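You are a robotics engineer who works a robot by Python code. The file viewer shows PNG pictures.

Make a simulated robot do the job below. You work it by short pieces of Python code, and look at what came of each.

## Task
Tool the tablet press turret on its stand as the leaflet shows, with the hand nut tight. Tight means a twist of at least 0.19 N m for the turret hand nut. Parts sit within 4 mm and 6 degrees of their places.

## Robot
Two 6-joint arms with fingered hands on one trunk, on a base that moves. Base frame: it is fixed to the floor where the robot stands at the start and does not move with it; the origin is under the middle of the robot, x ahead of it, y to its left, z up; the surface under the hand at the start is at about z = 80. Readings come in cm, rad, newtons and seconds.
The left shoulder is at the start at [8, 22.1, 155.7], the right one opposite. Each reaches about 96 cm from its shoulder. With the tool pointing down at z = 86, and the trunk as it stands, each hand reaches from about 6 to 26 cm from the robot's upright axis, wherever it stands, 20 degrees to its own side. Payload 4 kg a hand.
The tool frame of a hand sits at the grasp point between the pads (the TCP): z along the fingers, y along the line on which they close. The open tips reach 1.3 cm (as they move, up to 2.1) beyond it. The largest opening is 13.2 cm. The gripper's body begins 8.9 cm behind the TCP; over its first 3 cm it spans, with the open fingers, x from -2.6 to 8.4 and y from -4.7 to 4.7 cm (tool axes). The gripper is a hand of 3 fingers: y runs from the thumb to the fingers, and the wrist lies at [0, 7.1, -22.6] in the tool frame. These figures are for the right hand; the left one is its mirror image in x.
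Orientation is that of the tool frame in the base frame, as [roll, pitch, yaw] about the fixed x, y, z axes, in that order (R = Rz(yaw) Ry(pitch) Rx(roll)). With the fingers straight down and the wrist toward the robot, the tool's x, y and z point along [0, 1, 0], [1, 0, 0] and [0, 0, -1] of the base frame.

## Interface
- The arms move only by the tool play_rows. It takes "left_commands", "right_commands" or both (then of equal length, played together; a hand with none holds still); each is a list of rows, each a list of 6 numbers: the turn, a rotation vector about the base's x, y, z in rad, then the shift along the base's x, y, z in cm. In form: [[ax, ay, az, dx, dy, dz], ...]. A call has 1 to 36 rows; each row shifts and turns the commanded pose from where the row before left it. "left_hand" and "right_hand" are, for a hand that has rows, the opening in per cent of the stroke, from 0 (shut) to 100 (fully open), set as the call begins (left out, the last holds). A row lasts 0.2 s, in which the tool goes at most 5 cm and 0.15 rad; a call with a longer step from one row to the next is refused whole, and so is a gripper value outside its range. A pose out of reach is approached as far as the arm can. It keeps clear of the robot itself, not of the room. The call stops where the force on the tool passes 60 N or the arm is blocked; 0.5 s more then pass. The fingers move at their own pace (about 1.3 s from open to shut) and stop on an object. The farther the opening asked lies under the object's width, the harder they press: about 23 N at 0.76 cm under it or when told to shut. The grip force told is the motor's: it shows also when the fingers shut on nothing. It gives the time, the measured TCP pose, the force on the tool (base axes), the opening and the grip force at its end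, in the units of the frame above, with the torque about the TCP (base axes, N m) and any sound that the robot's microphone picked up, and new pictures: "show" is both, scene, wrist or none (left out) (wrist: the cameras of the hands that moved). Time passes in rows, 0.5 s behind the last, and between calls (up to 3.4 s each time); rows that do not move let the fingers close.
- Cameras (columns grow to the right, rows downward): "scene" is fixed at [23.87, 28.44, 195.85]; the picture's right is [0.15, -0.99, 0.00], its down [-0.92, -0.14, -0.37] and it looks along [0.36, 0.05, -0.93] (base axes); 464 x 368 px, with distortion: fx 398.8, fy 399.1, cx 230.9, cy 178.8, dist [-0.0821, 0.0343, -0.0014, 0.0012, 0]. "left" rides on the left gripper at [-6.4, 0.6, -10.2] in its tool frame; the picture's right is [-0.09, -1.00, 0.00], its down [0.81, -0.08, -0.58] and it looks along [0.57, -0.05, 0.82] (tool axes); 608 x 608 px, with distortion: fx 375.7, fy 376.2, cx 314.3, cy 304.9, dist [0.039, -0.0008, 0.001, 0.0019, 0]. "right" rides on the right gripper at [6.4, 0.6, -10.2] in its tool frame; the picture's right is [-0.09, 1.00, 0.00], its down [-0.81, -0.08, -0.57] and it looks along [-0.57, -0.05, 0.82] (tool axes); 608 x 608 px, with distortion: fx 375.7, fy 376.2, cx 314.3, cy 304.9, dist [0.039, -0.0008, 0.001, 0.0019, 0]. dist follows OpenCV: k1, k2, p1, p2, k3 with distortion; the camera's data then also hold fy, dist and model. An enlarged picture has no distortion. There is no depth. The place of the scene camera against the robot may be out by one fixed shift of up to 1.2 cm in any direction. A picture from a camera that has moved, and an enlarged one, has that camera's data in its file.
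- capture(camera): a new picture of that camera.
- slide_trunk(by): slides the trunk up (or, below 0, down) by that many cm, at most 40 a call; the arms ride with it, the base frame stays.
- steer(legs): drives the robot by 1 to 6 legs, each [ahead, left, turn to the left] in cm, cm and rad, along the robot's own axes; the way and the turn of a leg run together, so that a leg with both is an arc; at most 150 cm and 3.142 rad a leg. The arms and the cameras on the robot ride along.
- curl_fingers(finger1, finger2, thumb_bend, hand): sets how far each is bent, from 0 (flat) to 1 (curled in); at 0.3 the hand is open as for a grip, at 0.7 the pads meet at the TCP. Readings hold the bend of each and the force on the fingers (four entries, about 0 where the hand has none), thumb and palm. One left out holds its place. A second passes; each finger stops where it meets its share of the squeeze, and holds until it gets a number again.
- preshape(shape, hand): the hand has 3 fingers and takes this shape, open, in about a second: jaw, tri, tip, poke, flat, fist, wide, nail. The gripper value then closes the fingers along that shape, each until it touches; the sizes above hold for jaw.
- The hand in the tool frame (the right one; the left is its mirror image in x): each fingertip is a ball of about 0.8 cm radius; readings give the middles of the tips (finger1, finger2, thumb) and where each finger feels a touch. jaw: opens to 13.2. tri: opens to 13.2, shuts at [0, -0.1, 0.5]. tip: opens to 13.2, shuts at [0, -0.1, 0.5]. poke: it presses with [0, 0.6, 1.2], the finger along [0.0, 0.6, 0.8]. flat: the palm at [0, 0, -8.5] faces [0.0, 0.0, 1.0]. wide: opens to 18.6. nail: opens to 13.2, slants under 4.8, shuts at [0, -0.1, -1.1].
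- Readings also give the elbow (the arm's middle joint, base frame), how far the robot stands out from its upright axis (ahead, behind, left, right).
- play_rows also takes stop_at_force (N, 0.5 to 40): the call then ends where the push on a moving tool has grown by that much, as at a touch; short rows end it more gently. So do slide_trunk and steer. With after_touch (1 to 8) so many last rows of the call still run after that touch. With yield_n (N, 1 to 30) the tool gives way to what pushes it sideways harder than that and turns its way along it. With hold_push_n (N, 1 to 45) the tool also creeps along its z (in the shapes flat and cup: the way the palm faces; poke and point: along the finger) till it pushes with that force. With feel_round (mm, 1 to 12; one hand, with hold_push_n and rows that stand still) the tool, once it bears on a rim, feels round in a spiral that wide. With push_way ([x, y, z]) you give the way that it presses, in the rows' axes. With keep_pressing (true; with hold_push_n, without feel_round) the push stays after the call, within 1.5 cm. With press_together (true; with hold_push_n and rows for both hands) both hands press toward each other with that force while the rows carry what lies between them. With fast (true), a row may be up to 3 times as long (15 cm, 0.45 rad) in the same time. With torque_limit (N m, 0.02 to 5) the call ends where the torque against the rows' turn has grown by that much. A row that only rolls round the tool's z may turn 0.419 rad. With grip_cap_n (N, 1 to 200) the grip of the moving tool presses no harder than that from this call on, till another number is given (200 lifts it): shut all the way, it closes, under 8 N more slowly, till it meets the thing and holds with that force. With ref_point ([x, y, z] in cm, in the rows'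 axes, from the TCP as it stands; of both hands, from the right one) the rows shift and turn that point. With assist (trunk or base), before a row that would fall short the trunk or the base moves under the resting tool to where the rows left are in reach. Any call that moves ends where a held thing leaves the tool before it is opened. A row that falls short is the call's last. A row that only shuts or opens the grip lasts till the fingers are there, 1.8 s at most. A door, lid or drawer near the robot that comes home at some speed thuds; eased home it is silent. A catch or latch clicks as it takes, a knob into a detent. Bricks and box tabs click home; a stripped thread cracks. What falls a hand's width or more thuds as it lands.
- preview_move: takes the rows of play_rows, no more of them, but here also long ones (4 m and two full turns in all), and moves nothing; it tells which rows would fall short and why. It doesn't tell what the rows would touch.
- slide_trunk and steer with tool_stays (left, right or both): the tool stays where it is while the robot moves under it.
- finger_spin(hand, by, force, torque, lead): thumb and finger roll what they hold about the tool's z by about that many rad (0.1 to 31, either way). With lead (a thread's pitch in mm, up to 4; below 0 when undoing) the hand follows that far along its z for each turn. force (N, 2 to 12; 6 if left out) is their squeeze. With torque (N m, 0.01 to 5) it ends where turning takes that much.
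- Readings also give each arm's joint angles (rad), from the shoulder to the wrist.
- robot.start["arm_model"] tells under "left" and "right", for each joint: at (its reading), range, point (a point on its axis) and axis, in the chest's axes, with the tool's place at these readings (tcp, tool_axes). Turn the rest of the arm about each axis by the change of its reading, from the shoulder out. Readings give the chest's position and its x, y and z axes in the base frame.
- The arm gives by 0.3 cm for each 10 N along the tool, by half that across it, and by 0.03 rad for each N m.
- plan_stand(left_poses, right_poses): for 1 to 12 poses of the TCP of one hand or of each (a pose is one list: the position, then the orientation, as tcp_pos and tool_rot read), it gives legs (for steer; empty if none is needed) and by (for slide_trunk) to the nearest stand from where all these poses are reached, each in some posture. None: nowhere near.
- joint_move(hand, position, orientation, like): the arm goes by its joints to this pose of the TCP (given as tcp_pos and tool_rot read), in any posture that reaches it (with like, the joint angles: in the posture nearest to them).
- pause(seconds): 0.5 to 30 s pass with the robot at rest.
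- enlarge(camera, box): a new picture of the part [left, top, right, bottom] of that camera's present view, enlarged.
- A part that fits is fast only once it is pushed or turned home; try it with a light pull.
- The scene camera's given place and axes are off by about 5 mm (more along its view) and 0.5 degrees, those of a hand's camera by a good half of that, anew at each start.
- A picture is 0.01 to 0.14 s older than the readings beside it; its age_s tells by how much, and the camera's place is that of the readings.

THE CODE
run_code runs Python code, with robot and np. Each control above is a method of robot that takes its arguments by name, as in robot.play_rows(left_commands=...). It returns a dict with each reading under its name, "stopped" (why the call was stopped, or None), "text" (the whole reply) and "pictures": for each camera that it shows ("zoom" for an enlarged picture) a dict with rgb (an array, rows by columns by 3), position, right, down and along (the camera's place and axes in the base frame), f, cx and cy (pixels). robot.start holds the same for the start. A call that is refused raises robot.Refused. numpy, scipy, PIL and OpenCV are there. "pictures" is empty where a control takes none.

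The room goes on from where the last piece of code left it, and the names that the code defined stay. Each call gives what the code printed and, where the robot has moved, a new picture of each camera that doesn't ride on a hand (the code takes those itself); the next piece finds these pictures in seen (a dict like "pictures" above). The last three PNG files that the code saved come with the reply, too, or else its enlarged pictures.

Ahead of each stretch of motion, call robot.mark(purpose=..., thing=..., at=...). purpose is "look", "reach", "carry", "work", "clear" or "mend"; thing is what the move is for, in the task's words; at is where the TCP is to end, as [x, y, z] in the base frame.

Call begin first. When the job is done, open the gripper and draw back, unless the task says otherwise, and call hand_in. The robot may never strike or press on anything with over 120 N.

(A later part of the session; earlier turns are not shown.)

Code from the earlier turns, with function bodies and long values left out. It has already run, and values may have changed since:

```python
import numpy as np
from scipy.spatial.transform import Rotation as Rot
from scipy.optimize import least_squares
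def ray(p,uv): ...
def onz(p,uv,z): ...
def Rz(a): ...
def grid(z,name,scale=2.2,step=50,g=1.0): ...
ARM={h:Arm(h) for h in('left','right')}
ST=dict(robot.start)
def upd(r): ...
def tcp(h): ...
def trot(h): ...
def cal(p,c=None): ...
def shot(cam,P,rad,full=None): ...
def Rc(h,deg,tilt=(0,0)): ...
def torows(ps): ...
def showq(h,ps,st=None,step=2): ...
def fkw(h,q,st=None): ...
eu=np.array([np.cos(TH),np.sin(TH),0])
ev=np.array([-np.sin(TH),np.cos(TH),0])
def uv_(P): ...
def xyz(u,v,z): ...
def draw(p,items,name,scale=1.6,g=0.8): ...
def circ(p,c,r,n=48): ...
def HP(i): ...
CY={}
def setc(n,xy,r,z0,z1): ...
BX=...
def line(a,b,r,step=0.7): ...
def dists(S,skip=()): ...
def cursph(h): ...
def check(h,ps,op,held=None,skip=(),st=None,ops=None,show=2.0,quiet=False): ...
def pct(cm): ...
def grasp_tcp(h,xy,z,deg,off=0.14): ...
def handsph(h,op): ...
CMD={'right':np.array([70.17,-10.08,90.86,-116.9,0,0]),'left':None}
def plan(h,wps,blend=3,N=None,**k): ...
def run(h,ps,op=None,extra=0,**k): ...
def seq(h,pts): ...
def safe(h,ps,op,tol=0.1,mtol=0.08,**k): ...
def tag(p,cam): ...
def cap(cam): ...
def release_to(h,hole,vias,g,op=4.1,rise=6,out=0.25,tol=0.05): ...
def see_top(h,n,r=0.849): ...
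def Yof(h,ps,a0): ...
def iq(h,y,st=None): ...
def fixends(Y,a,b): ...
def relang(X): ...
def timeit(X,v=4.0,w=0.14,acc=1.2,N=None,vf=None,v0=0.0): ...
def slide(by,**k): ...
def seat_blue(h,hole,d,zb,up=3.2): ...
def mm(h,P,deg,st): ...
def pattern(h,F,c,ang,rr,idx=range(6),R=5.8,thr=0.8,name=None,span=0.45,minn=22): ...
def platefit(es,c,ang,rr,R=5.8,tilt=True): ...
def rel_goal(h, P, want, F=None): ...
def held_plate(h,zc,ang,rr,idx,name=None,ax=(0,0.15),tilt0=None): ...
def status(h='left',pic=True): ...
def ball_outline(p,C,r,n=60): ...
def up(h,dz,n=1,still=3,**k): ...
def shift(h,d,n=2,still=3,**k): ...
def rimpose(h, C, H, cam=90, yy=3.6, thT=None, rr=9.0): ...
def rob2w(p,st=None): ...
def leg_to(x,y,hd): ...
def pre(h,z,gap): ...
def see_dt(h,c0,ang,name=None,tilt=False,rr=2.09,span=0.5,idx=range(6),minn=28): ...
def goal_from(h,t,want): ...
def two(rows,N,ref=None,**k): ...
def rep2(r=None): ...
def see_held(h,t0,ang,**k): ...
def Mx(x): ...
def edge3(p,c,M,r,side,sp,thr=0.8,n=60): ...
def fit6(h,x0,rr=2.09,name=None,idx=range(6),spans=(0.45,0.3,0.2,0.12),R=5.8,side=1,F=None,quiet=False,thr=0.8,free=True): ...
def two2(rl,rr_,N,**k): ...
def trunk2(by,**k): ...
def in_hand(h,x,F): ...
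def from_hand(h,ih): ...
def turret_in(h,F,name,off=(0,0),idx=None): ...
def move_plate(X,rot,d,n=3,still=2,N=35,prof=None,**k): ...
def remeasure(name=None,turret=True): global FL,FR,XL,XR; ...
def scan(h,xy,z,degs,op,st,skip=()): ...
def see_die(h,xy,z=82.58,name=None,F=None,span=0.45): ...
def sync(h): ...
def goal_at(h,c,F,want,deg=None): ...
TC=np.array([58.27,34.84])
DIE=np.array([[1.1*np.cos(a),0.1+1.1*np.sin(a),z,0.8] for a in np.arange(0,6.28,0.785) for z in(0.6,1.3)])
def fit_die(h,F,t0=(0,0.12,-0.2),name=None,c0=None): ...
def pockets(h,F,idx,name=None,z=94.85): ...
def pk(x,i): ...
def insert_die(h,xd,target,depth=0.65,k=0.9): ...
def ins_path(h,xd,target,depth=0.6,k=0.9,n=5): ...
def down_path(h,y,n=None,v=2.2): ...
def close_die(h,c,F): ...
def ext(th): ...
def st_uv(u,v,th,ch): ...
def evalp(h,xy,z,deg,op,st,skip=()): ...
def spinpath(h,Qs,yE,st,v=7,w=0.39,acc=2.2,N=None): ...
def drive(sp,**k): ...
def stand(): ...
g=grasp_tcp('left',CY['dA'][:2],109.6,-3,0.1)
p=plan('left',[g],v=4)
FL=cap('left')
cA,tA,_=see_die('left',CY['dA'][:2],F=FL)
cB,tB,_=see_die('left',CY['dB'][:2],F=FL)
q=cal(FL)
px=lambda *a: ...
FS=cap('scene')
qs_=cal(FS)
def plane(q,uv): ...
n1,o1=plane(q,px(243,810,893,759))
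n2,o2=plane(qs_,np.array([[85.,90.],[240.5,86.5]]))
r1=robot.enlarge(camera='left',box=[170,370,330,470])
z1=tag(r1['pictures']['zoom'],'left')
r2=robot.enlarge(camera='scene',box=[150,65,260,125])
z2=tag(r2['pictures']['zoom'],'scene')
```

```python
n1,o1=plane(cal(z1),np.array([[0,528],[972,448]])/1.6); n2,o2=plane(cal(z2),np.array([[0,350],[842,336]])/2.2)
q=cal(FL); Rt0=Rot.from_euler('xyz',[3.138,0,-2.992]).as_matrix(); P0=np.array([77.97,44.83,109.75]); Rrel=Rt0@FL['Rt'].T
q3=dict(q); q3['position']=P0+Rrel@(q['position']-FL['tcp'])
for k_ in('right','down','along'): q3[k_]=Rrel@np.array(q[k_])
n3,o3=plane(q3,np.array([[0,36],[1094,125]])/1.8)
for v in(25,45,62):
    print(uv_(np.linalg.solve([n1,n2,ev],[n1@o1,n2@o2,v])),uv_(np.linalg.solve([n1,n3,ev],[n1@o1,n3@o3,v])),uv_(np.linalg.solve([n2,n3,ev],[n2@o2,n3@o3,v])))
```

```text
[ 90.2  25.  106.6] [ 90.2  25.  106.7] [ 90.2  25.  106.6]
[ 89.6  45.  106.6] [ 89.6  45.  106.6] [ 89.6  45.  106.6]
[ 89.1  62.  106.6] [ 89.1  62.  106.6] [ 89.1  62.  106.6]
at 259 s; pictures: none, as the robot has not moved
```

```python
tA_,tB_=xyz(90.3,21.5,106.6),xyz(89.0,65,106.6); bot=(np.array([71.6,31,80.3])+np.array([64.5,73.6,80.3]))/2; topm=(tA_+tB_)/2
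e1=(tB_-tA_)/np.linalg.norm(tB_-tA_); e2=topm-bot; e2-=e1*(e2@e1); Lh=np.linalg.norm(e2); e2/=Lh; e3=np.cross(e1,e2); print(e3)
BX['leaflet']=(topm-e2*Lh/2+e3*np.sign(e3[0])*0.2,np.array([e1,e2,e3]),np.array([21.8,Lh/2,0.2]))
BX['strut']=(xyz(84,41.5,80.3),np.array([eu,ev,[0,0,1.]]),np.array([10.6,21,0.3]))
for nm,vv in(('rib1',28.5),('rib2',54)):
    a,b=xyz(93.1,vv,80.5),xyz(84.3,vv,98); d=(b-a)/np.linalg.norm(b-a); nn=np.cross(d,ev); nn*=np.sign(nn@eu); BX[nm]=((a+b)/2-nn*2,np.array([d,ev,nn]),np.array([np.linalg.norm(b-a)/2,0.6,2]))
r2=robot.enlarge(camera='scene',box=[40,0,220,143]); z2=tag(r2['pictures']['zoom'],'scene'); S=cursph('left')
draw(z2,[ball_outline(cal(z2),s_[:3],s_[3],40) for s_ in S[-50:] if s_[3]>2.8],'z2.png',2.4,g=0.7)
s=stand()
for n in('dA','dB'):
    out=[]
    for deg in range(-44,12,4):
        best=None
        for ch in np.arange(130,150,0.25):
            m,d,nn,q_=evalp('left',CY[n][:2],82.45,deg,5.0,(*s[:3],ch),(n,'bench','strut'))
            if m>0.12 and q_[3]>0.32: best=(deg,ch,round(float(m),2),round(float(d),2),nn[:4])
        out.append(best)
    print(n,[tuple(float(a) if not isinstance(a,str) else a for a in b) for b in out if b])
```

```text
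[ 0.86   0.155 -0.486]
dA [(-44.0, 137.5, 0.27, 1.72, 'leaf'), (-40.0, 138.5, 0.29, 2.2, 'leaf'), (-36.0, 139.25, 0.29, 2.2, 'leaf'), (-32.0, 140.0, 0.3, 2.14, 'leaf'), (-28.0, 140.75, 0.3, 2.11, 'leaf'), (-24.0, 141.5, 0.31, 2.02, 'leaf'), (-20.0, 142.25, 0.32, 1.94, 'leaf'), (-16.0, 143.0, 0.32, 1.89, 'leaf'), (-12.0, 143.75, 0.32, 1.79, 'leaf'), (-8.0, 144.5, 0.32, 1.71, 'leaf'), (-4.0, 145.25, 0.31, 1.67, 'leaf'), (0.0, 146.0, 0.3, 1.58, 'leaf'), (4.0, 146.75, 0.29, 1.57, 'leaf'), (8.0, 147.25, 0.33, 1.2, 'leaf')]
dB [(-44.0, 140.25, 0.23, 2.87, 'leaf'), (-40.0, 140.75, 0.26, 2.75, 'leaf'), (-36.0, 141.25, 0.28, 2.59, 'leaf'), (-32.0, 142.0, 0.31, 2.77, 'leaf'), (-28.0, 142.5, 0.34, 2.53, 'leaf'), (-24.0, 143.25, 0.32, 2.66, 'leaf'), (-20.0, 144.0, 0.3, 2.73, 'leaf'), (-16.0, 144.5, 0.34, 2.39, 'leaf'), (-12.0, 145.25, 0.32, 2.44, 'leaf'), (-8.0, 146.0, 0.3, 2.46, 'leaf'), (-4.0, 146.5, 0.34, 2.11, 'leaf'), (0.0, 147.25, 0.32, 2.11, 'leaf'), (4.0, 148.0, 0.3, 2.09, 'leaf'), (8.0, 148.5, 0.33, 1.76, 'leaf')]
at 259 s; pictures: z2.png
```

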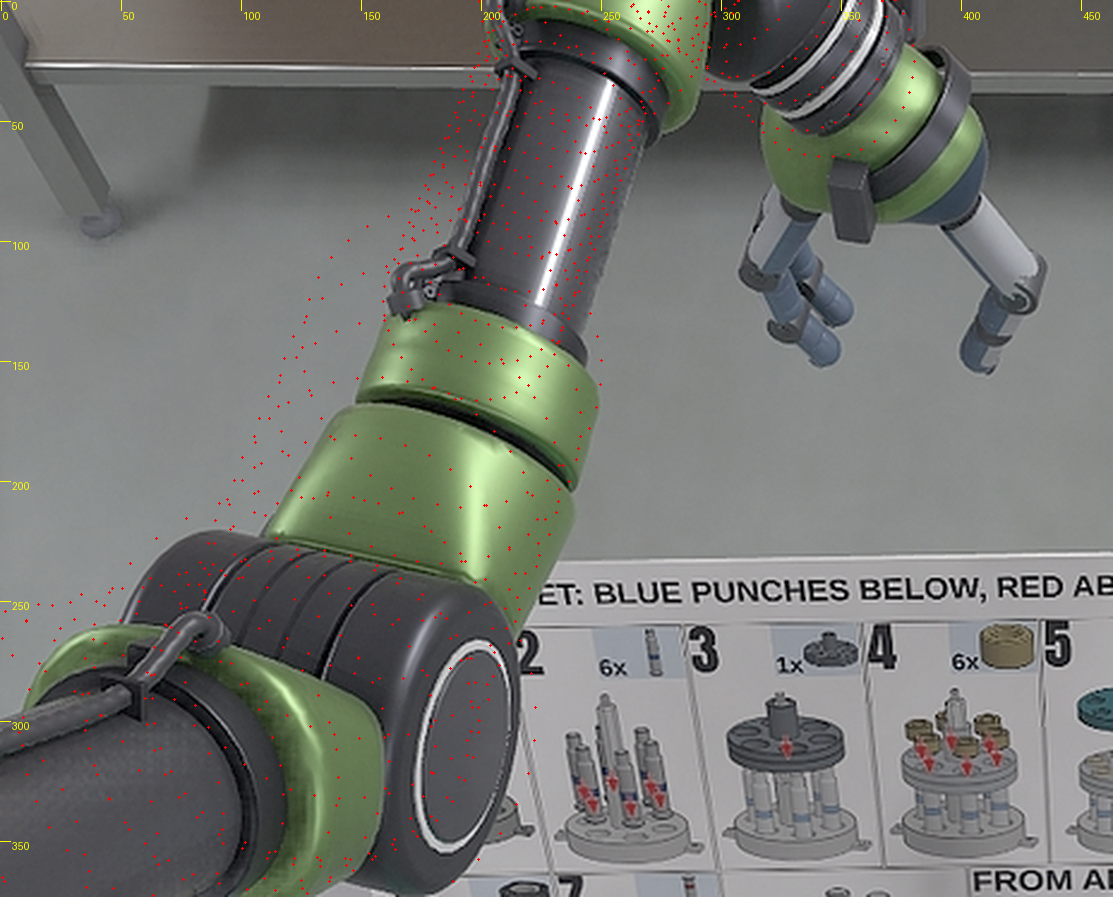

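```python
def bodysph(h,P,R,op,st,q=None,held=None):
    S=handsph(h,op)
    if held is not None: S=np.r_[S,held]
    S=np.c_[P+S[:,:3]@R.T,S[:,3]]
    if q is not None and not np.isnan(q[0]):
        pts=fkw(h,q,st)[2]; W=P+R@np.array([0,7.1,-22.6]); o=W-pts[5]; f=(pts[5]-pts[4])/np.linalg.norm(pts[5]-pts[4])
        S=np.r_[S,line(W-f*3,W-f*6,3.7,1.5),line(W-f*7,W-f*20,2.6,0.75),line(W-f*22,W-f*27,3.9,1.5),line(W-f*28,pts[3],4.8,2),np.r_[pts[3],6.8][None],line(pts[3],pts[1],5,3)]
    return S
S=cursph('left'); print(fkw('left',np.array(ST['left_joint angles']))[2])
draw(z2,[ball_outline(cal(z2),s_[:3],s_[3],40) for s_ in S[-48:] if s_[3]>2.5],'z2.png',2.4,g=0.7)
def bestpick(n,s,degs=range(-60,12,6),q4=0.32):
    out=[]
    for deg in degs:
        best=None
        for ch in np.arange(126,152,0.25):
            m,d,nn,q_=evalp('left',CY[n][:2],82.45,deg,5.0,(*s[:3],ch),(n,'bench','strut'))
            if m>0.12 and q_[3]>q4: best=(deg,ch,round(float(m),2),round(float(d),2),nn[:4])
        out.append(best)
    print(n,[tuple(float(a) if not isinstance(a,str) else a for a in b) for b in out if b])
for n in('dA','dB'): bestpick(n,stand())
```

```text
[[ 34.522  62.652 168.13 ]
 [ 34.553  62.619 157.76 ]
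 [ 41.196  61.985 148.709]
 [ 59.745  60.249 129.831]
 [ 71.139  59.212 128.048]
 [ 93.933  57.163 132.194]
 [ 93.756  52.664 126.839]]
dA [(-60.0, 134.75, 0.12, 0.11, 'leaf'), (-54.0, 135.75, 0.18, 0.26, 'leaf'), (-48.0, 136.75, 0.23, 0.3, 'leaf'), (-42.0, 138.0, 0.3, 0.67, 'leaf'), (-36.0, 139.25, 0.29, 0.96, 'leaf'), (-30.0, 140.25, 0.33, 0.74, 'leaf'), (-24.0, 141.5, 0.31, 0.93, 'leaf'), (-18.0, 142.75, 0.29, 1.11, 'leaf'), (-12.0, 143.75, 0.32, 0.86, 'leaf'), (-6.0, 145.0, 0.29, 1.04, 'leaf'), (0.0, 146.0, 0.3, 0.83, 'leaf'), (6.0, 147.0, 0.31, 0.68, 'leaf')]
dB [(-54.0, 139.0, 0.16, 1.52, 'leaf'), (-48.0, 139.75, 0.2, 1.61, 'leaf'), (-42.0, 140.5, 0.24, 1.5, 'leaf'), (-36.0, 141.25, 0.28, 1.32, 'leaf'), (-30.0, 142.25, 0.32, 1.46, 'leaf'), (-24.0, 143.25, 0.32, 1.52, 'leaf'), (-18.0, 144.25, 0.32, 1.51, 'leaf'), (-12.0, 145.25, 0.32, 1.46, 'leaf'), (-6.0, 146.25, 0.32, 1.39, 'leaf'), (0.0, 147.25, 0.32, 1.3, 'leaf'), (6.0, 148.25, 0.32, 1.21, 'leaf')]
at 259 s; pictures: z2.png
```

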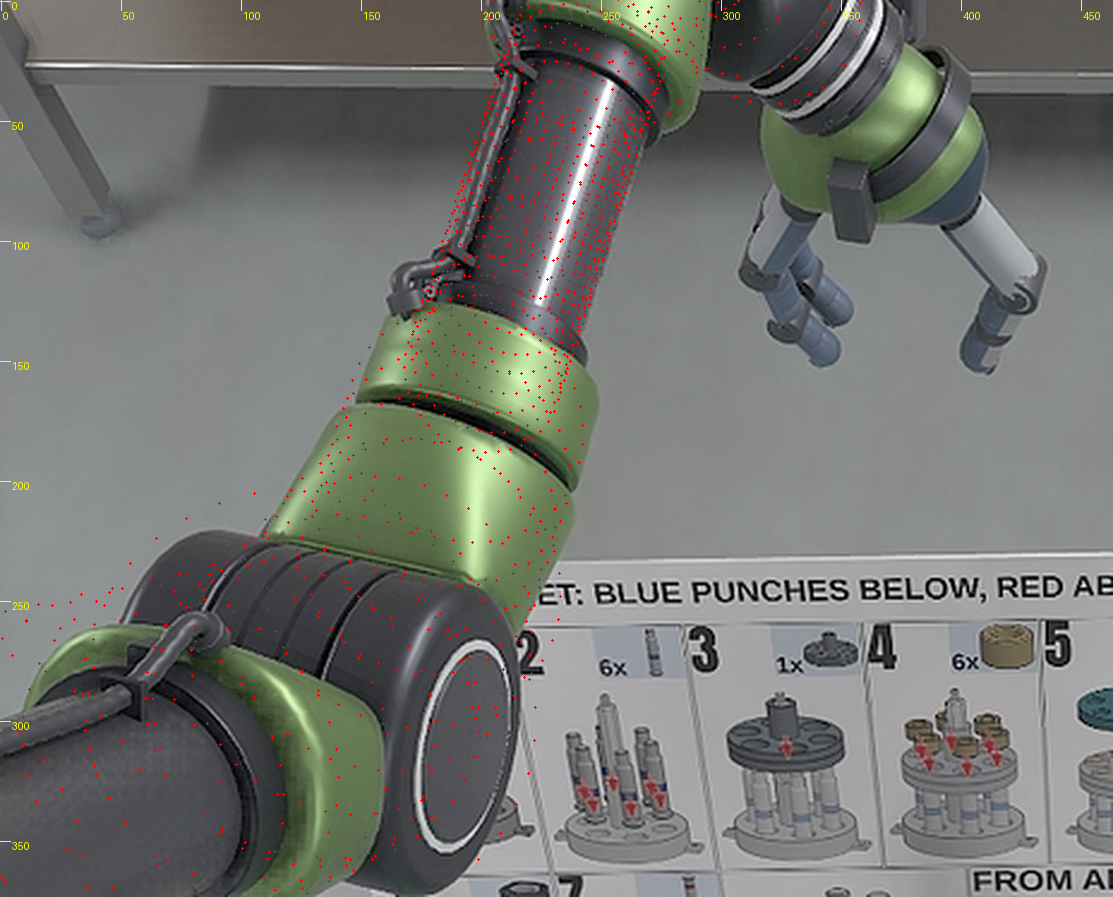

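```python
s=stand()
for q4 in(0.32,0.2,0.1):
    print('q4>',q4)
    for n in('dA','dB'): bestpick(n,s,degs=(-36,-28,-20,-12),q4=q4)
for ch in(142.0,142.4,142.7,143.0):
    y=grasp_tcp('left',CY['dA'][:2],82.45,-20,0.12); q_=iq('left',y,(*s[:3],ch)) if ARM['left'].solve(y[:3],Rc('left',-20),(*s[:3],ch)) else None
    y2=y.copy(); y2[2]+=s[3]-ch; p=plan('left',[y2],v=4); pv=robot.preview_move(left_commands=[list(map(float,r_)) for r_ in torows(p)]); print(ch,None if q_ is None else np.round(q_,2),pv['text'][:330].replace('\n',' | '))
```

```text
q4> 0.32
dA [(-36.0, 139.25, 0.29, 0.96, 'leaf'), (-28.0, 140.75, 0.3, 0.96, 'leaf'), (-20.0, 142.25, 0.32, 0.92, 'leaf'), (-12.0, 143.75, 0.32, 0.86, 'leaf')]
dB [(-36.0, 141.25, 0.28, 1.32, 'leaf'), (-28.0, 142.5, 0.34, 1.36, 'leaf'), (-20.0, 144.0, 0.3, 1.68, 'leaf'), (-12.0, 145.25, 0.32, 1.46, 'leaf')]
q4> 0.2
dA [(-36.0, 139.25, 0.29, 0.96, 'leaf'), (-28.0, 141.0, 0.22, 1.59, 'leaf'), (-20.0, 142.5, 0.25, 1.43, 'leaf'), (-12.0, 144.0, 0.25, 1.33, 'leaf')]
dB [(-36.0, 141.5, 0.28, 1.81, 'leaf'), (-28.0, 142.75, 0.28, 1.82, 'leaf'), (-20.0, 144.25, 0.18, 2.57, 'leaf'), (-12.0, 145.5, 0.25, 1.99, 'leaf')]
q4> 0.1
dA [(-36.0, 139.25, 0.29, 0.96, 'leaf'), (-28.0, 141.0, 0.22, 1.59, 'leaf'), (-20.0, 142.5, 0.25, 1.43, 'leaf'), (-12.0, 144.0, 0.25, 1.33, 'leaf')]
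dB [(-36.0, 141.5, 0.28, 1.81, 'leaf'), (-28.0, 142.75, 0.28, 1.82, 'leaf'), (-20.0, 144.25, 0.18, 2.57, 'leaf'), (-12.0, 145.5, 0.25, 1.99, 'leaf')]
142.0 [ 1.17  0.84  0.    0.4   0.67 -1.47  1.16] every row is in reach | left fingertips at the last pose, as now bent (base frame): [[95.5, 52.8, 97.7], [93.2, 53.6, 97.7], [92.0, 46.7, 97.8]]
142.4 [ 1.17  0.87  0.    0.31  0.68 -1.43  1.13] every row is in reach | left fingertips at the last pose, as now bent (base frame): [[95.5, 52.8, 97.3], [93.2, 53.6, 97.3], [92.0, 46.7, 97.4]]
142.7 None every row is in reach | left fingertips at the last pose, as now bent (base frame): [[95.5, 52.8, 97.0], [93.2, 53.6, 97.0], [92.0, 46.7, 97.1]]
143.0 None left hand would fall short: row 7 (row 7: the arm is stretched; short by 0.4 cm and 0.017 rad; the last pose is in reach with the trunk moved by -15.0 cm; with assist the robot looks for a place from which the rows are in reach) | left fingertips at the last pose, as now bent (base frame): [[95.5, 52.8, 96.7], [93.2, 53.6, 96.7],
at 259 s; pictures: scene
```

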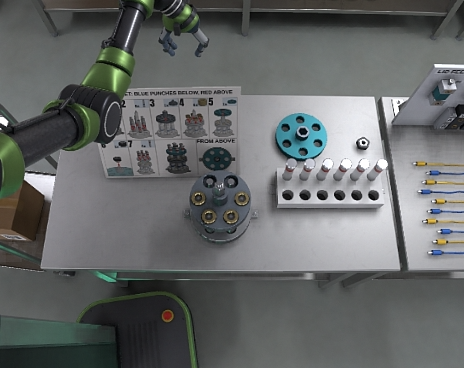

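```python
s=stand(); DROP=s[3]-142.35
y=goal_at('left',cA,FL,[0,0.13,-0.15],deg=-20); y[2]=82.48+DROP; print(DROP,y,iq('left',y))
p=plan('left',[y],v=3); safe('left',p,5.4,show=5)
robot.mark(purpose='reach',thing='brass die behind the leaflet',at=[float(v) for v in y[:3]])
r=run('left',p,5.4); cA,tA,FL=see_die('left',cA[:2])
def clear_now(h,dz=0,skip=(),op=None):
    S=bodysph(h,tcp(h),trot(h),op or ST[h+'_opening'],stand(),np.array(ST[h+'_joint angles'])); S[:,2]+=dz; d=dists(S,skip); return sorted([(round(float(v),2),k) for k,v in d.items()])[:3]
print('drop needed',round(FL['tcp'][2]-cA[2]+0.15,2),clear_now('left',-(FL['tcp'][2]-cA[2]+0.15),('bench','strut')))
```

```text
15.330000000000013 [ 93.326  50.55   97.81  -20.      0.      0.   ] [ 1.175  0.851  0.     0.353  0.673 -1.453  1.143]
left rows 7 joint margin 0.32 at 7.0 elbow min 0.35 max joint step 0.19 near: {}
t 261.1 stop None left tcp [93.15, 50.21, 97.61] cam -19.7 z-axis [-0. -0. -1.] F [-0.1, 0.2, 0.2] T [-0.01, -0.02, -0.02] open 5.33 grip 0.0 q [1.173, 0.862, 0.0, 0.333, 0.679, -1.438, 1.138] chest 158.08
  >> left joints allow a turn about the tool's z of: [0.0, -1.571]
  >> stops so far: 1, the hardest at 88 N
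   err [-0.176 -0.34  -0.2    0.314 -0.     0.   ]
left die [93.51 50.49 82.58] r 1.734 66 free [93.49 50.5  82.5 ] in hand [-0.01  0.31 15.21]
drop needed 15.36 [(0.7, 'dA'), (0.76, 'leaflet'), (4.97, 'rib1')]
at 261 s; pictures: scene, 931_zoom.png
```

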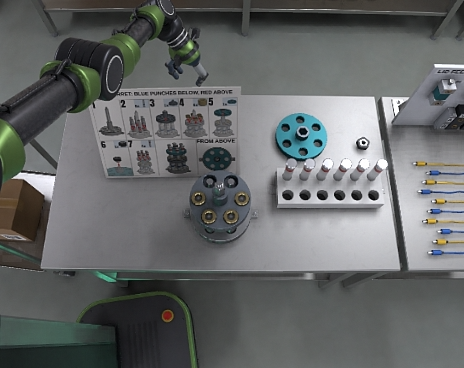

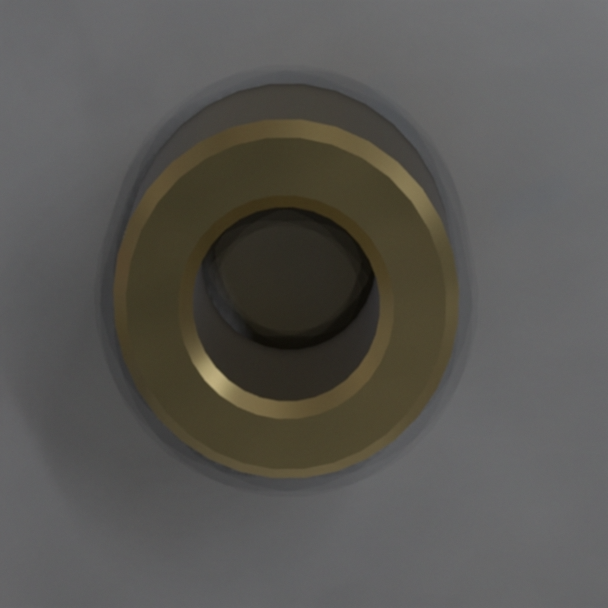

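```python
y=CMD['left'].copy(); y[:2]+=[0.06,0.17]; y[3]=-21.4
r=run('left',seq('left',[y]),extra=1); cA,tA,FL=see_die('left',cA[:2]); dz=FL['tcp'][2]-82.56+0.1
print('drop needed',round(dz,2),clear_now('left',-(tcp('left')[2]-82.46),('bench','strut')),ST['left_joint angles'])
```

```text
t 261.9 stop None left tcp [93.34, 50.51, 97.78] cam -21.2 z-axis [-0.     0.002 -1.   ] F [0.8, 0.1, 0.1] T [0.01, -0.03, 0.0] open 5.33 grip 0.0 q [1.175, 0.92, 0.0, 0.218, 0.675, -1.41, 1.082] chest 157.94
  >> left joints allow a turn about the tool's z of: [0.0, 0.0]
  >> stops so far: 1, the hardest at 88 N
   err [-0.046 -0.21  -0.03   0.224  0.002  0.   ]
left die [93.47 50.39 82.58] r 1.739 68 free [93.46 50.39 82.56] in hand [-0.02  0.07 15.22]
drop needed 15.32 [(0.6, 'dA'), (1.88, 'leaflet'), (5.31, 'rib1')] [1.175, 0.92, 0.0, 0.218, 0.675, -1.41, 1.082]
at 262 s; pictures: scene, 935_zoom.png
```

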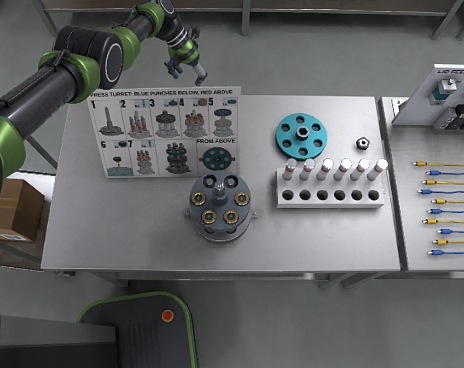

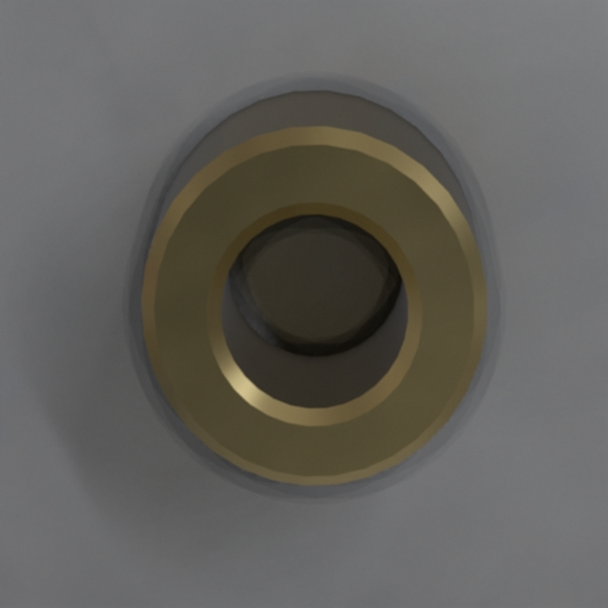

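```python
robot.mark(purpose='reach',thing='brass die behind the leaflet',at=[93.3,50.5,82.4])
r=slide(-15.35); cA,tA,FL=see_die('left',cA[:2]); print(clear_now('left',0,('bench','strut')))
r2=robot.enlarge(camera='scene',box=[80,30,260,173]); z2=tag(r2['pictures']['zoom'],'scene'); grid(z2,'z2.png',2.0,g=0.8)
```

```text
t 264.2 stop None left tcp [93.15, 50.53, 82.41] cam -21.2 z-axis [-0.     0.002 -1.   ] F [-0.5, -0.3, 0.3] T [0.01, -0.02, -0.01] open 5.33 grip 0.1 q [1.176, 0.925, 0.0, 0.206, 0.675, -1.405, 1.077] chest 142.56
  >> stops so far: 1, the hardest at 88 N
t 264.2 stop None right tcp [-5.07, 19.46, 94.63] cam 155.7 z-axis [-0.008  0.002 -1.   ] F [0.3, 0.2, -0.4] T [0.01, -0.02, 0.02] open 4.1 grip 0.1 q [0.068, -0.33, 0.0, 2.346, -0.412, -1.443, -2.552] chest 142.56
  >> stops so far: 1, the hardest at 88 N
left die [93.4  50.37 82.58] r 1.734 72 free [93.37 50.38 82.54] in hand [-0.09  0.05 -0.06]
[(0.66, 'dA'), (1.84, 'leaflet'), (5.17, 'rib1')]
at 264 s; pictures: scene, z2.png
```

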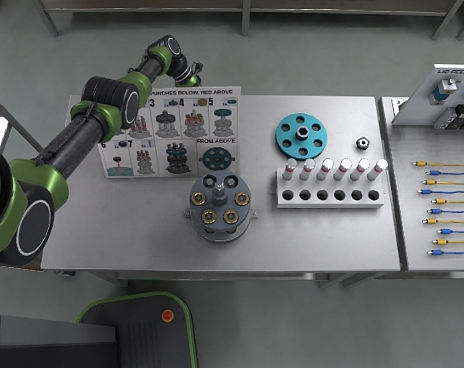

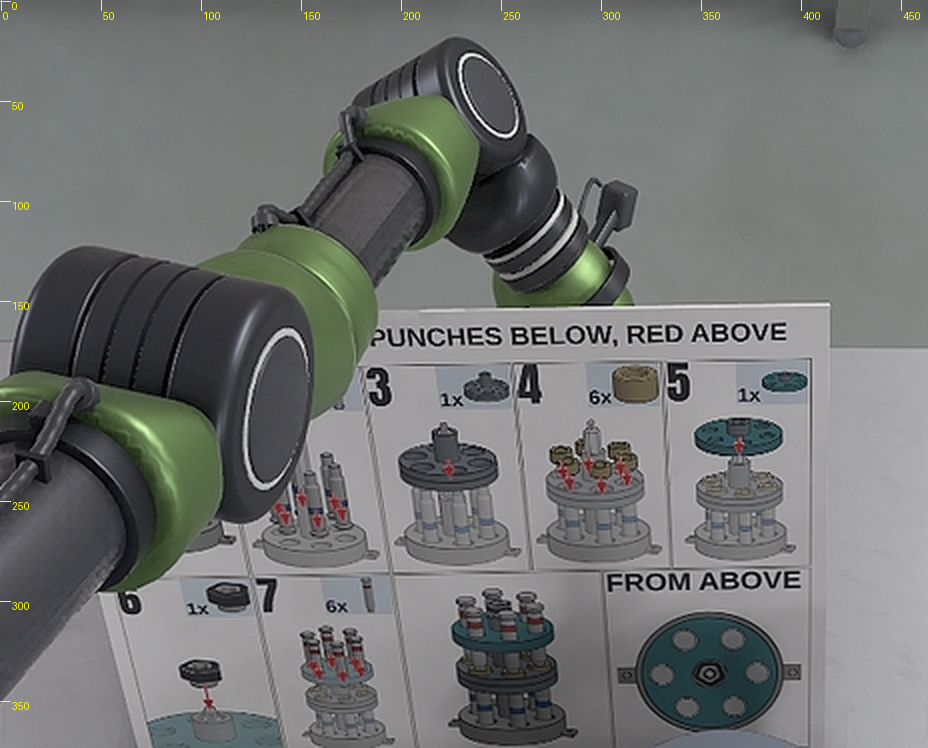

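```python
r=upd(robot.play_rows(left_commands=[[0.]*6],left_hand=pct(2.5),grip_cap_n=10)); print(ST['left_opening'],ST['left_grip_force'],ST['left_finger forces'],ST['left_joint angles'],ST['chest position'])
xd=fit_die('left',cap('left'),t0=(0,0.12,-0.06))
if ST['left_grip_force']>6 and 2.8<ST['left_opening']<3.7:
    robot.mark(purpose='carry',thing='brass die',at=[93.3,50.5,97.8])
    r=slide(15.4); xd=fit_die('left',cap('left'),t0=(0,0.12,-0.06),name='d.png')
setc('dA',[0,0],0.1,0,1)
c=CMD['left'].copy(); g=grasp_tcp('left',HP(2),98.2,-12,0.12)
p=plan('left',[[c[0]-0.3,c[1]-0.3,108,-8],[89.5,48,111.3,0],[80,41.5,111,2],[69,33.5,104,-8],[65,32.5,99.5,-12],g],blend=3,v=4)
check('left',p,3.2,held=DIE,show=3); showq('left',p,step=3)
```

```text
3.31 7.1 [3.0, 1.7, 0.0, 0.0, 4.8, 0.0] [1.176, 0.925, 0.0, 0.208, 0.675, -1.403, 1.077] [11.03, 63.39, 142.56]
left die top [93.38 50.41 82.55] tilt [-0.002 -0.001] inl [70, 72] in hand [-0.08  0.1  -0.12]
t 267.9 stop None left tcp [93.24, 50.46, 97.74] cam -21.2 z-axis [-0.003  0.001 -1.   ] F [0.3, -0.1, -1.9] T [-0.01, -0.04, 0.0] open 3.17 grip 9.6 q [1.176, 0.932, 0.0, 0.192, 0.675, -1.401, 1.073] chest 157.92
  >> stops so far: 1, the hardest at 88 N
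t 267.9 stop None right tcp [-5.04, 19.32, 109.85] cam 155.7 z-axis [-0.008  0.002 -1.   ] F [0.0, -0.3, 0.0] T [-0.02, 0.0, 0.01] open 4.1 grip 0.0 q [0.072, -0.33, 0.0, 2.346, -0.41, -1.443, -2.553] chest 157.92
  >> stops so far: 1, the hardest at 88 N
left die top [93.41 50.39 97.87] tilt [-0.001  0.019] inl [62, 51] in hand [-0.08  0.11 -0.1 ]
left rows 17 joint margin 0.28 at 6.7 elbow min 0.39 max joint step 0.22 near: {'dt': (1.25, 17.0), 'dthub': (1.78, 17.0), 'D3': (2.24, 17.0), 'stud': (2.27, 17.0), 'leaflet': (2.38, 8.3), 'hex': (2.53, 17.0)}
[93.4 50.7 97.9] -21 [ 1.18  0.84  0.    0.39  0.66 -1.48  1.14] 0.35
[ 93.2  50.6 103.4] -14 [ 1.18  0.67  0.    0.87  0.69 -1.65  1.43] 0.35
[ 89.9  48.3 110.7] -1 [ 1.13  0.52  0.    1.34  0.7  -1.73  1.84] 0.28
[ 81.2  42.3 111. ] 2 [ 0.99  0.31  0.    1.67  0.66 -1.7   2.07] 0.3
[ 72.7  36.2 106.4] -5 [ 0.8   0.15  0.    1.75  0.64 -1.6   2.08] 0.41
[ 65.4  32.7 100. ] -11 [ 0.64  0.03  0.    1.71  0.63 -1.45  2.01] 0.56
[63.6 32.6 98.2] -12 [ 0.61 -0.01  0.    1.7   0.63 -1.4   2.  ] 0.61
at 268 s; pictures: scene, d.png
```

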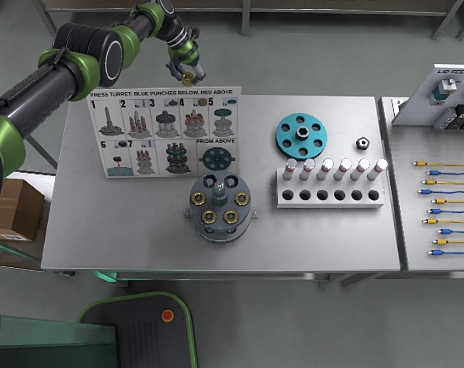

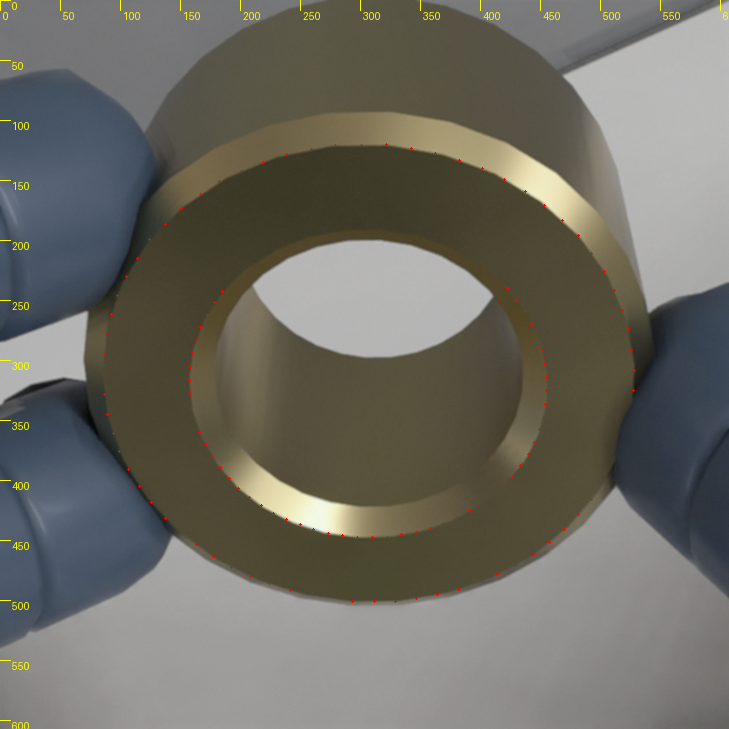

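```python
robot.mark(purpose='carry',thing='brass die',at=[float(v) for v in g[:3]])
r=run('left',p)
FL=cap('left'); xd=fit_die('left',FL,t0=(-0.08,0.11,-0.1),name='d.png'); xp=pockets('left',FL,[0,1],name='left.png'); print('pocket',np.round(pk(xp,2),2),'delta',np.round(pk(xp,2)-xd[:3],2))
for i in(3,4,0):
    try: x3=fit_die('left',FL,c0=np.r_[HP(i),95.7]); print('  by die',i,np.round(x3[:2]-HP(i)+HP(2)-xd[:2],2))
    except Exception as e: print(i,e)
draw(FL,[circ(FL,pk(xp,2),2.09)],'left2.png',1.6,g=0.6)
```

```text
t 272.5 stop None left tcp [63.3, 32.47, 98.18] cam -11.8 z-axis [-0.002  0.001 -1.   ] F [0.2, -1.0, -1.5] T [-0.02, 0.0, 0.02] open 3.17 grip 10.2 q [0.614, 0.0, 0.0, 1.688, 0.634, -1.386, 1.991] chest 158.17
  >> left joints allow a turn about the tool's z of: [1.047, -0.873]
  >> stops so far: 1, the hardest at 88 N
   err [-0.343 -0.131 -0.02   0.163  0.001  0.002]
left die top [63.48 32.41 98.49] tilt [-0.004  0.03 ] inl [65, 62] in hand [-0.1   0.11 -0.08]
left centre [58.58 34.34 95.52] ang -19.44 tilt [-0. -0.] r 2.105 inl [17, 17] | in hand [5.08 1.   2.91] [0.004 0.001]
pocket [64.05 32.41 95.52] delta [ 0.57 -0.   -2.98]
left die top [60.34 29.26 97.2 ] tilt [ 0.196 -0.06 ] inl [21, 29] in hand [ 2.33 -3.62  1.22]
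  by die 3 [1.39 0.46]
left die top [54.85 31.25 96.72] tilt [-0.015  0.008] inl [34, 9] in hand [ 8.11 -2.79  1.72]
  by die 4 [1.3  0.33]
left die top [57.06 40.77 95.23] tilt [-0.009  0.394] inl [13, 23] in hand [7.88 6.98 3.21]
  by die 0 [-0.16  0.51]
at 272 s; pictures: scene, d.png, left.png, left2.png
```

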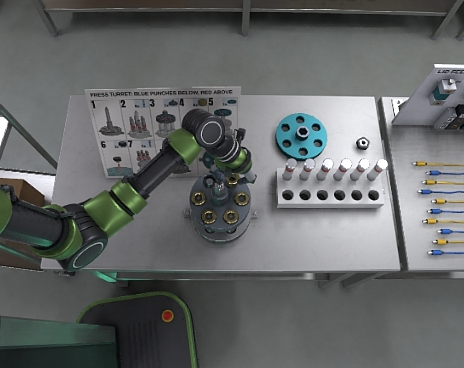

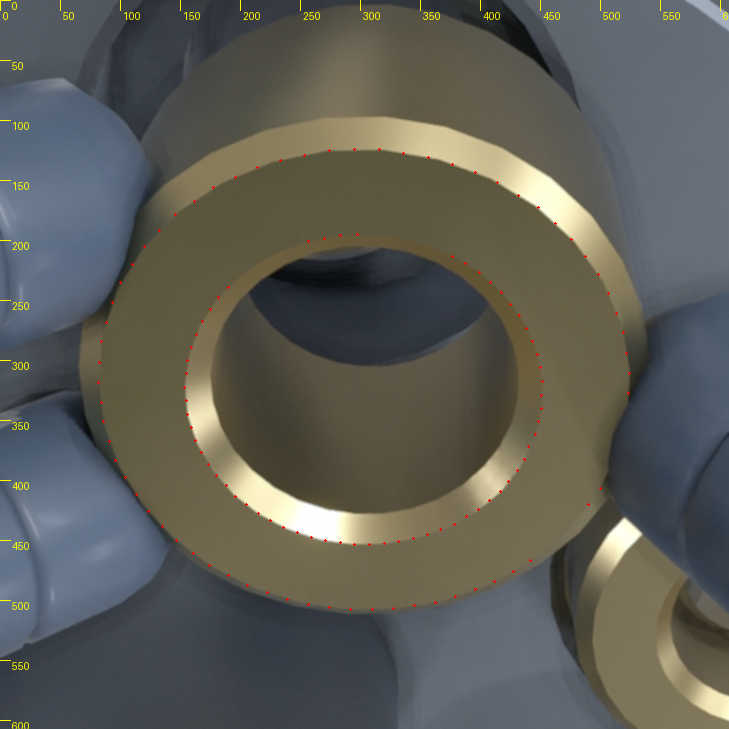

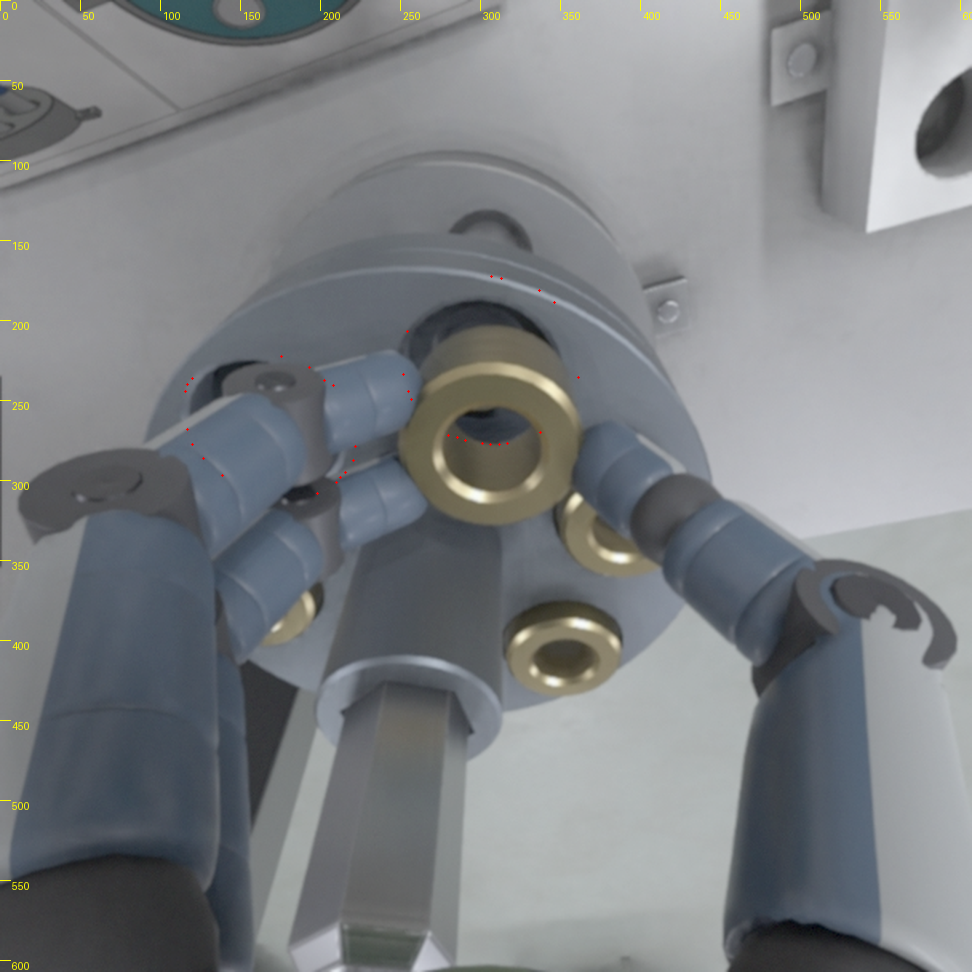

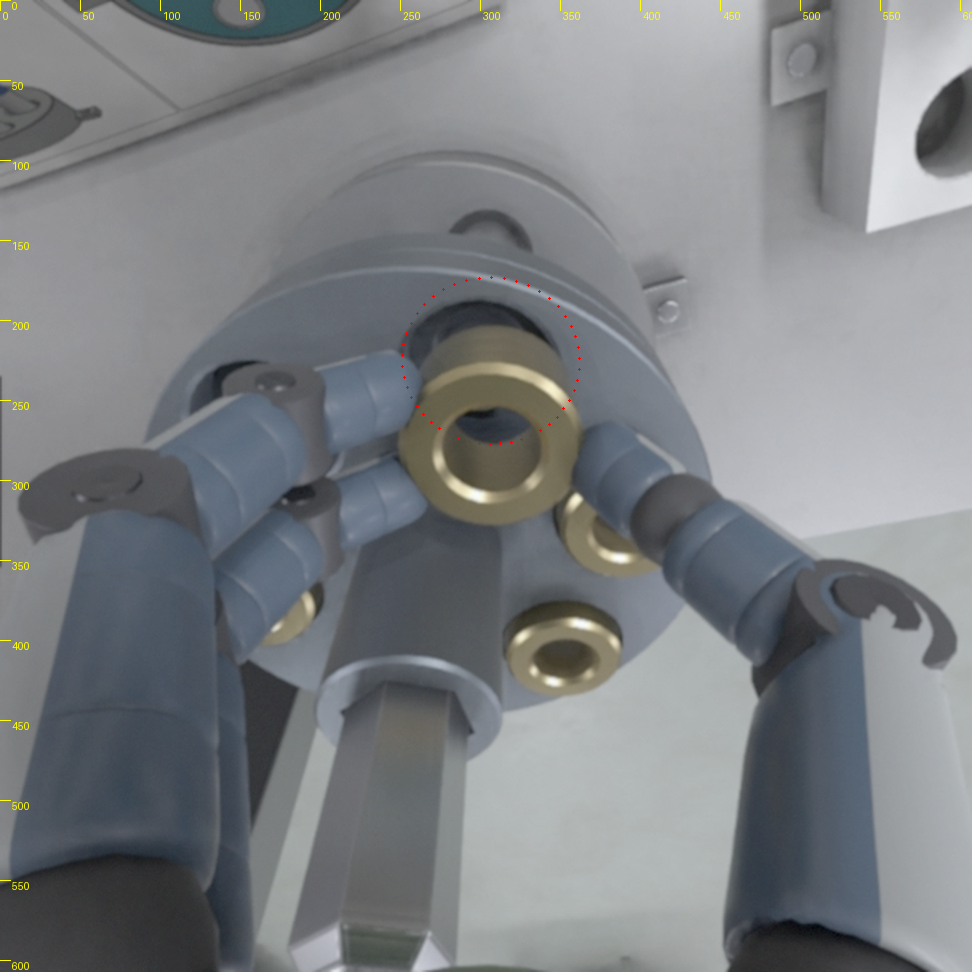

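```python
print(CMD, tcp('left'), xd)
```

```text
{'right': array([  -5.01 ,   19.47 ,  109.95 , -204.083,    0.   ,    0.   ]), 'left': array([ 63.643,  32.601,  98.2  , -12.   ,   0.   ,   0.   ])} [63.3  32.47 98.18] [63.48  32.41  98.493 -0.004  0.03 ]
at 272 s; pictures: none, as the robot has not moved
```

```python
FL=cap('left'); print(cal(FL)['position'], FL['tcp'])
items=[circ(FL,np.r_[HP(i)[:2],94.87],2.09) for i in range(6)]+[circ(FL,np.r_[HP(i)[:2],95.7],1.9) for i in (0,3,4,5)]+[circ(FL,np.r_[TC,94.87],8.2,120)]
draw(FL,items,'a.png',1.6)
print([np.round(HP(i),2) for i in range(6)])
p=shot('left',np.r_[HP(2)[:2],96],3.6,FL); draw(p,[circ(p,np.r_[HP(2)[:2],94.87],2.09),circ(p,xd[:3],1.74)],'b.png',1.6)
```

```text
[ 69.846  31.472 108.794] [63.358 32.319 98.413]
[array([57.41, 40.58]), array([62.81, 38.45]), array([63.67, 32.72]), array([59.13, 29.1 ]), array([53.73, 31.23]), array([52.87, 36.96])]
at 272 s; pictures: a.png, b.png
```

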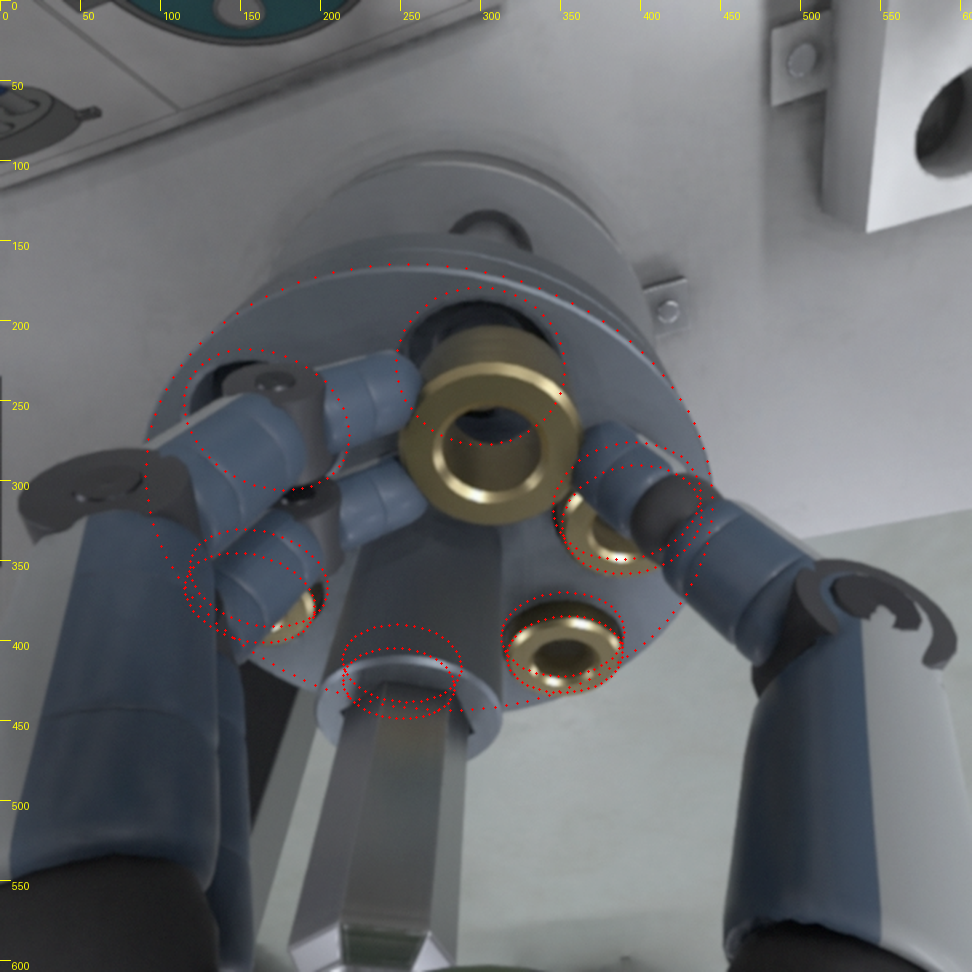

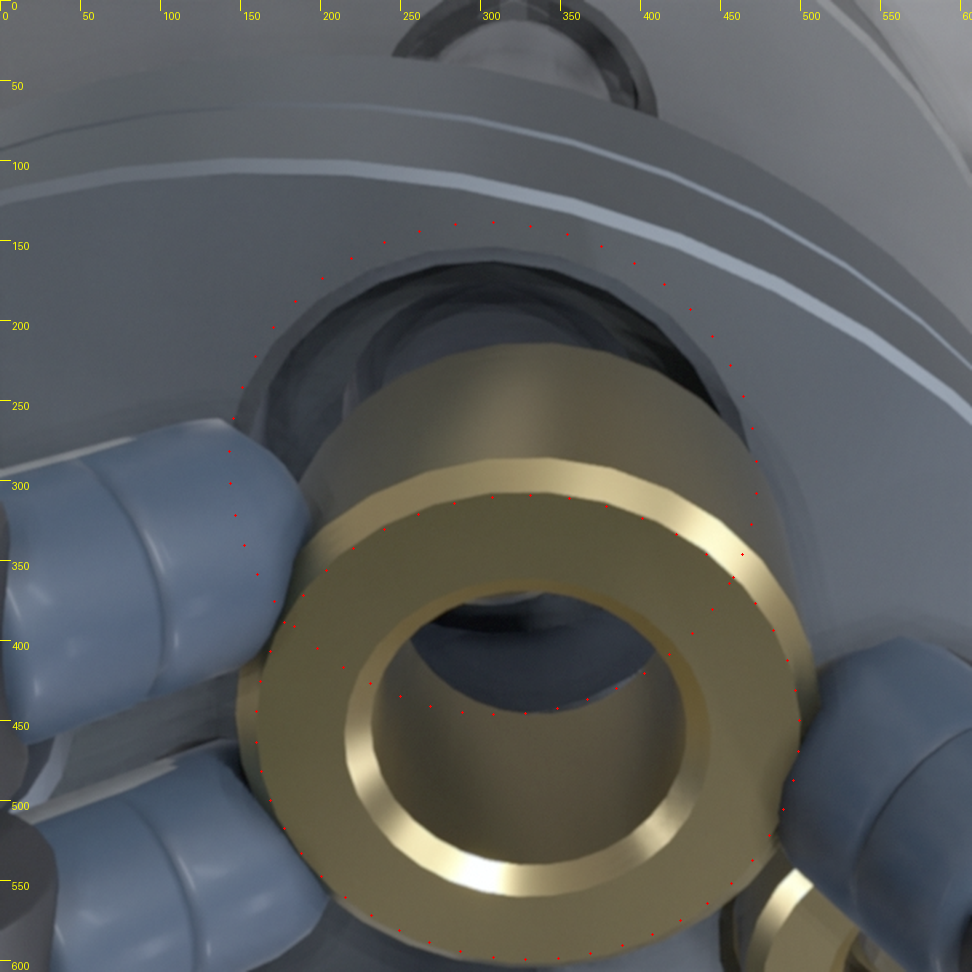

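```python
q=cal(FL); o=np.array(q['position'])
def arc_pts(F,c,r,side,sp,angs,rad=None,thr=0.8,h='left'):
    p=shot(h,c,rad or r+0.8,F); uv=edge3(p,np.array(c,float),np.eye(3),r,side,sp,thr,120)
    P=onz(cal(p),uv,c[2]); a=np.degrees(np.arctan2(P[:,1]-c[1],P[:,0]-c[0])); m=np.zeros(len(a),bool)
    for lo,hi in angs: m|=((a-lo)%360)<=((hi-lo)%360 if hi-lo<360 else 360)
    return p,uv[m]
p2,uv2=arc_pts(FL,np.r_[HP(2)+[-0.15,0],95.0],2.09,1,0.25,[(-60,70)])
p4,uv4=arc_pts(FL,np.r_[HP(4)+[-0.05,0],95.85],1.74,-1,0.2,[(-180,180)])
p4b,uv4b=arc_pts(FL,np.r_[HP(4)+[-0.05,0],95.85],1.165,1,0.2,[(-180,180)])
draw(p2,[uv2],'a.png',1.4); draw(p4,[uv4,uv4b],'b.png',1.4)
for z in (94.85,95.0,95.1,95.2):
    P=onz(cal(p2),uv2,z)[:,:2]; s=least_squares(lambda x:np.linalg.norm(P-x,axis=1)-2.09,HP(2),loss='cauchy',f_scale=0.02); print(z,np.round(s.x,2),np.round(np.median(np.abs(s.fun)),3))
```

```text
94.85 [63.5  32.78] 0.008
95.0 [63.54 32.77] 0.004
95.1 [63.57 32.76] 0.003
95.2 [63.59 32.75] 0.005
at 272 s; pictures: a.png, b.png
```

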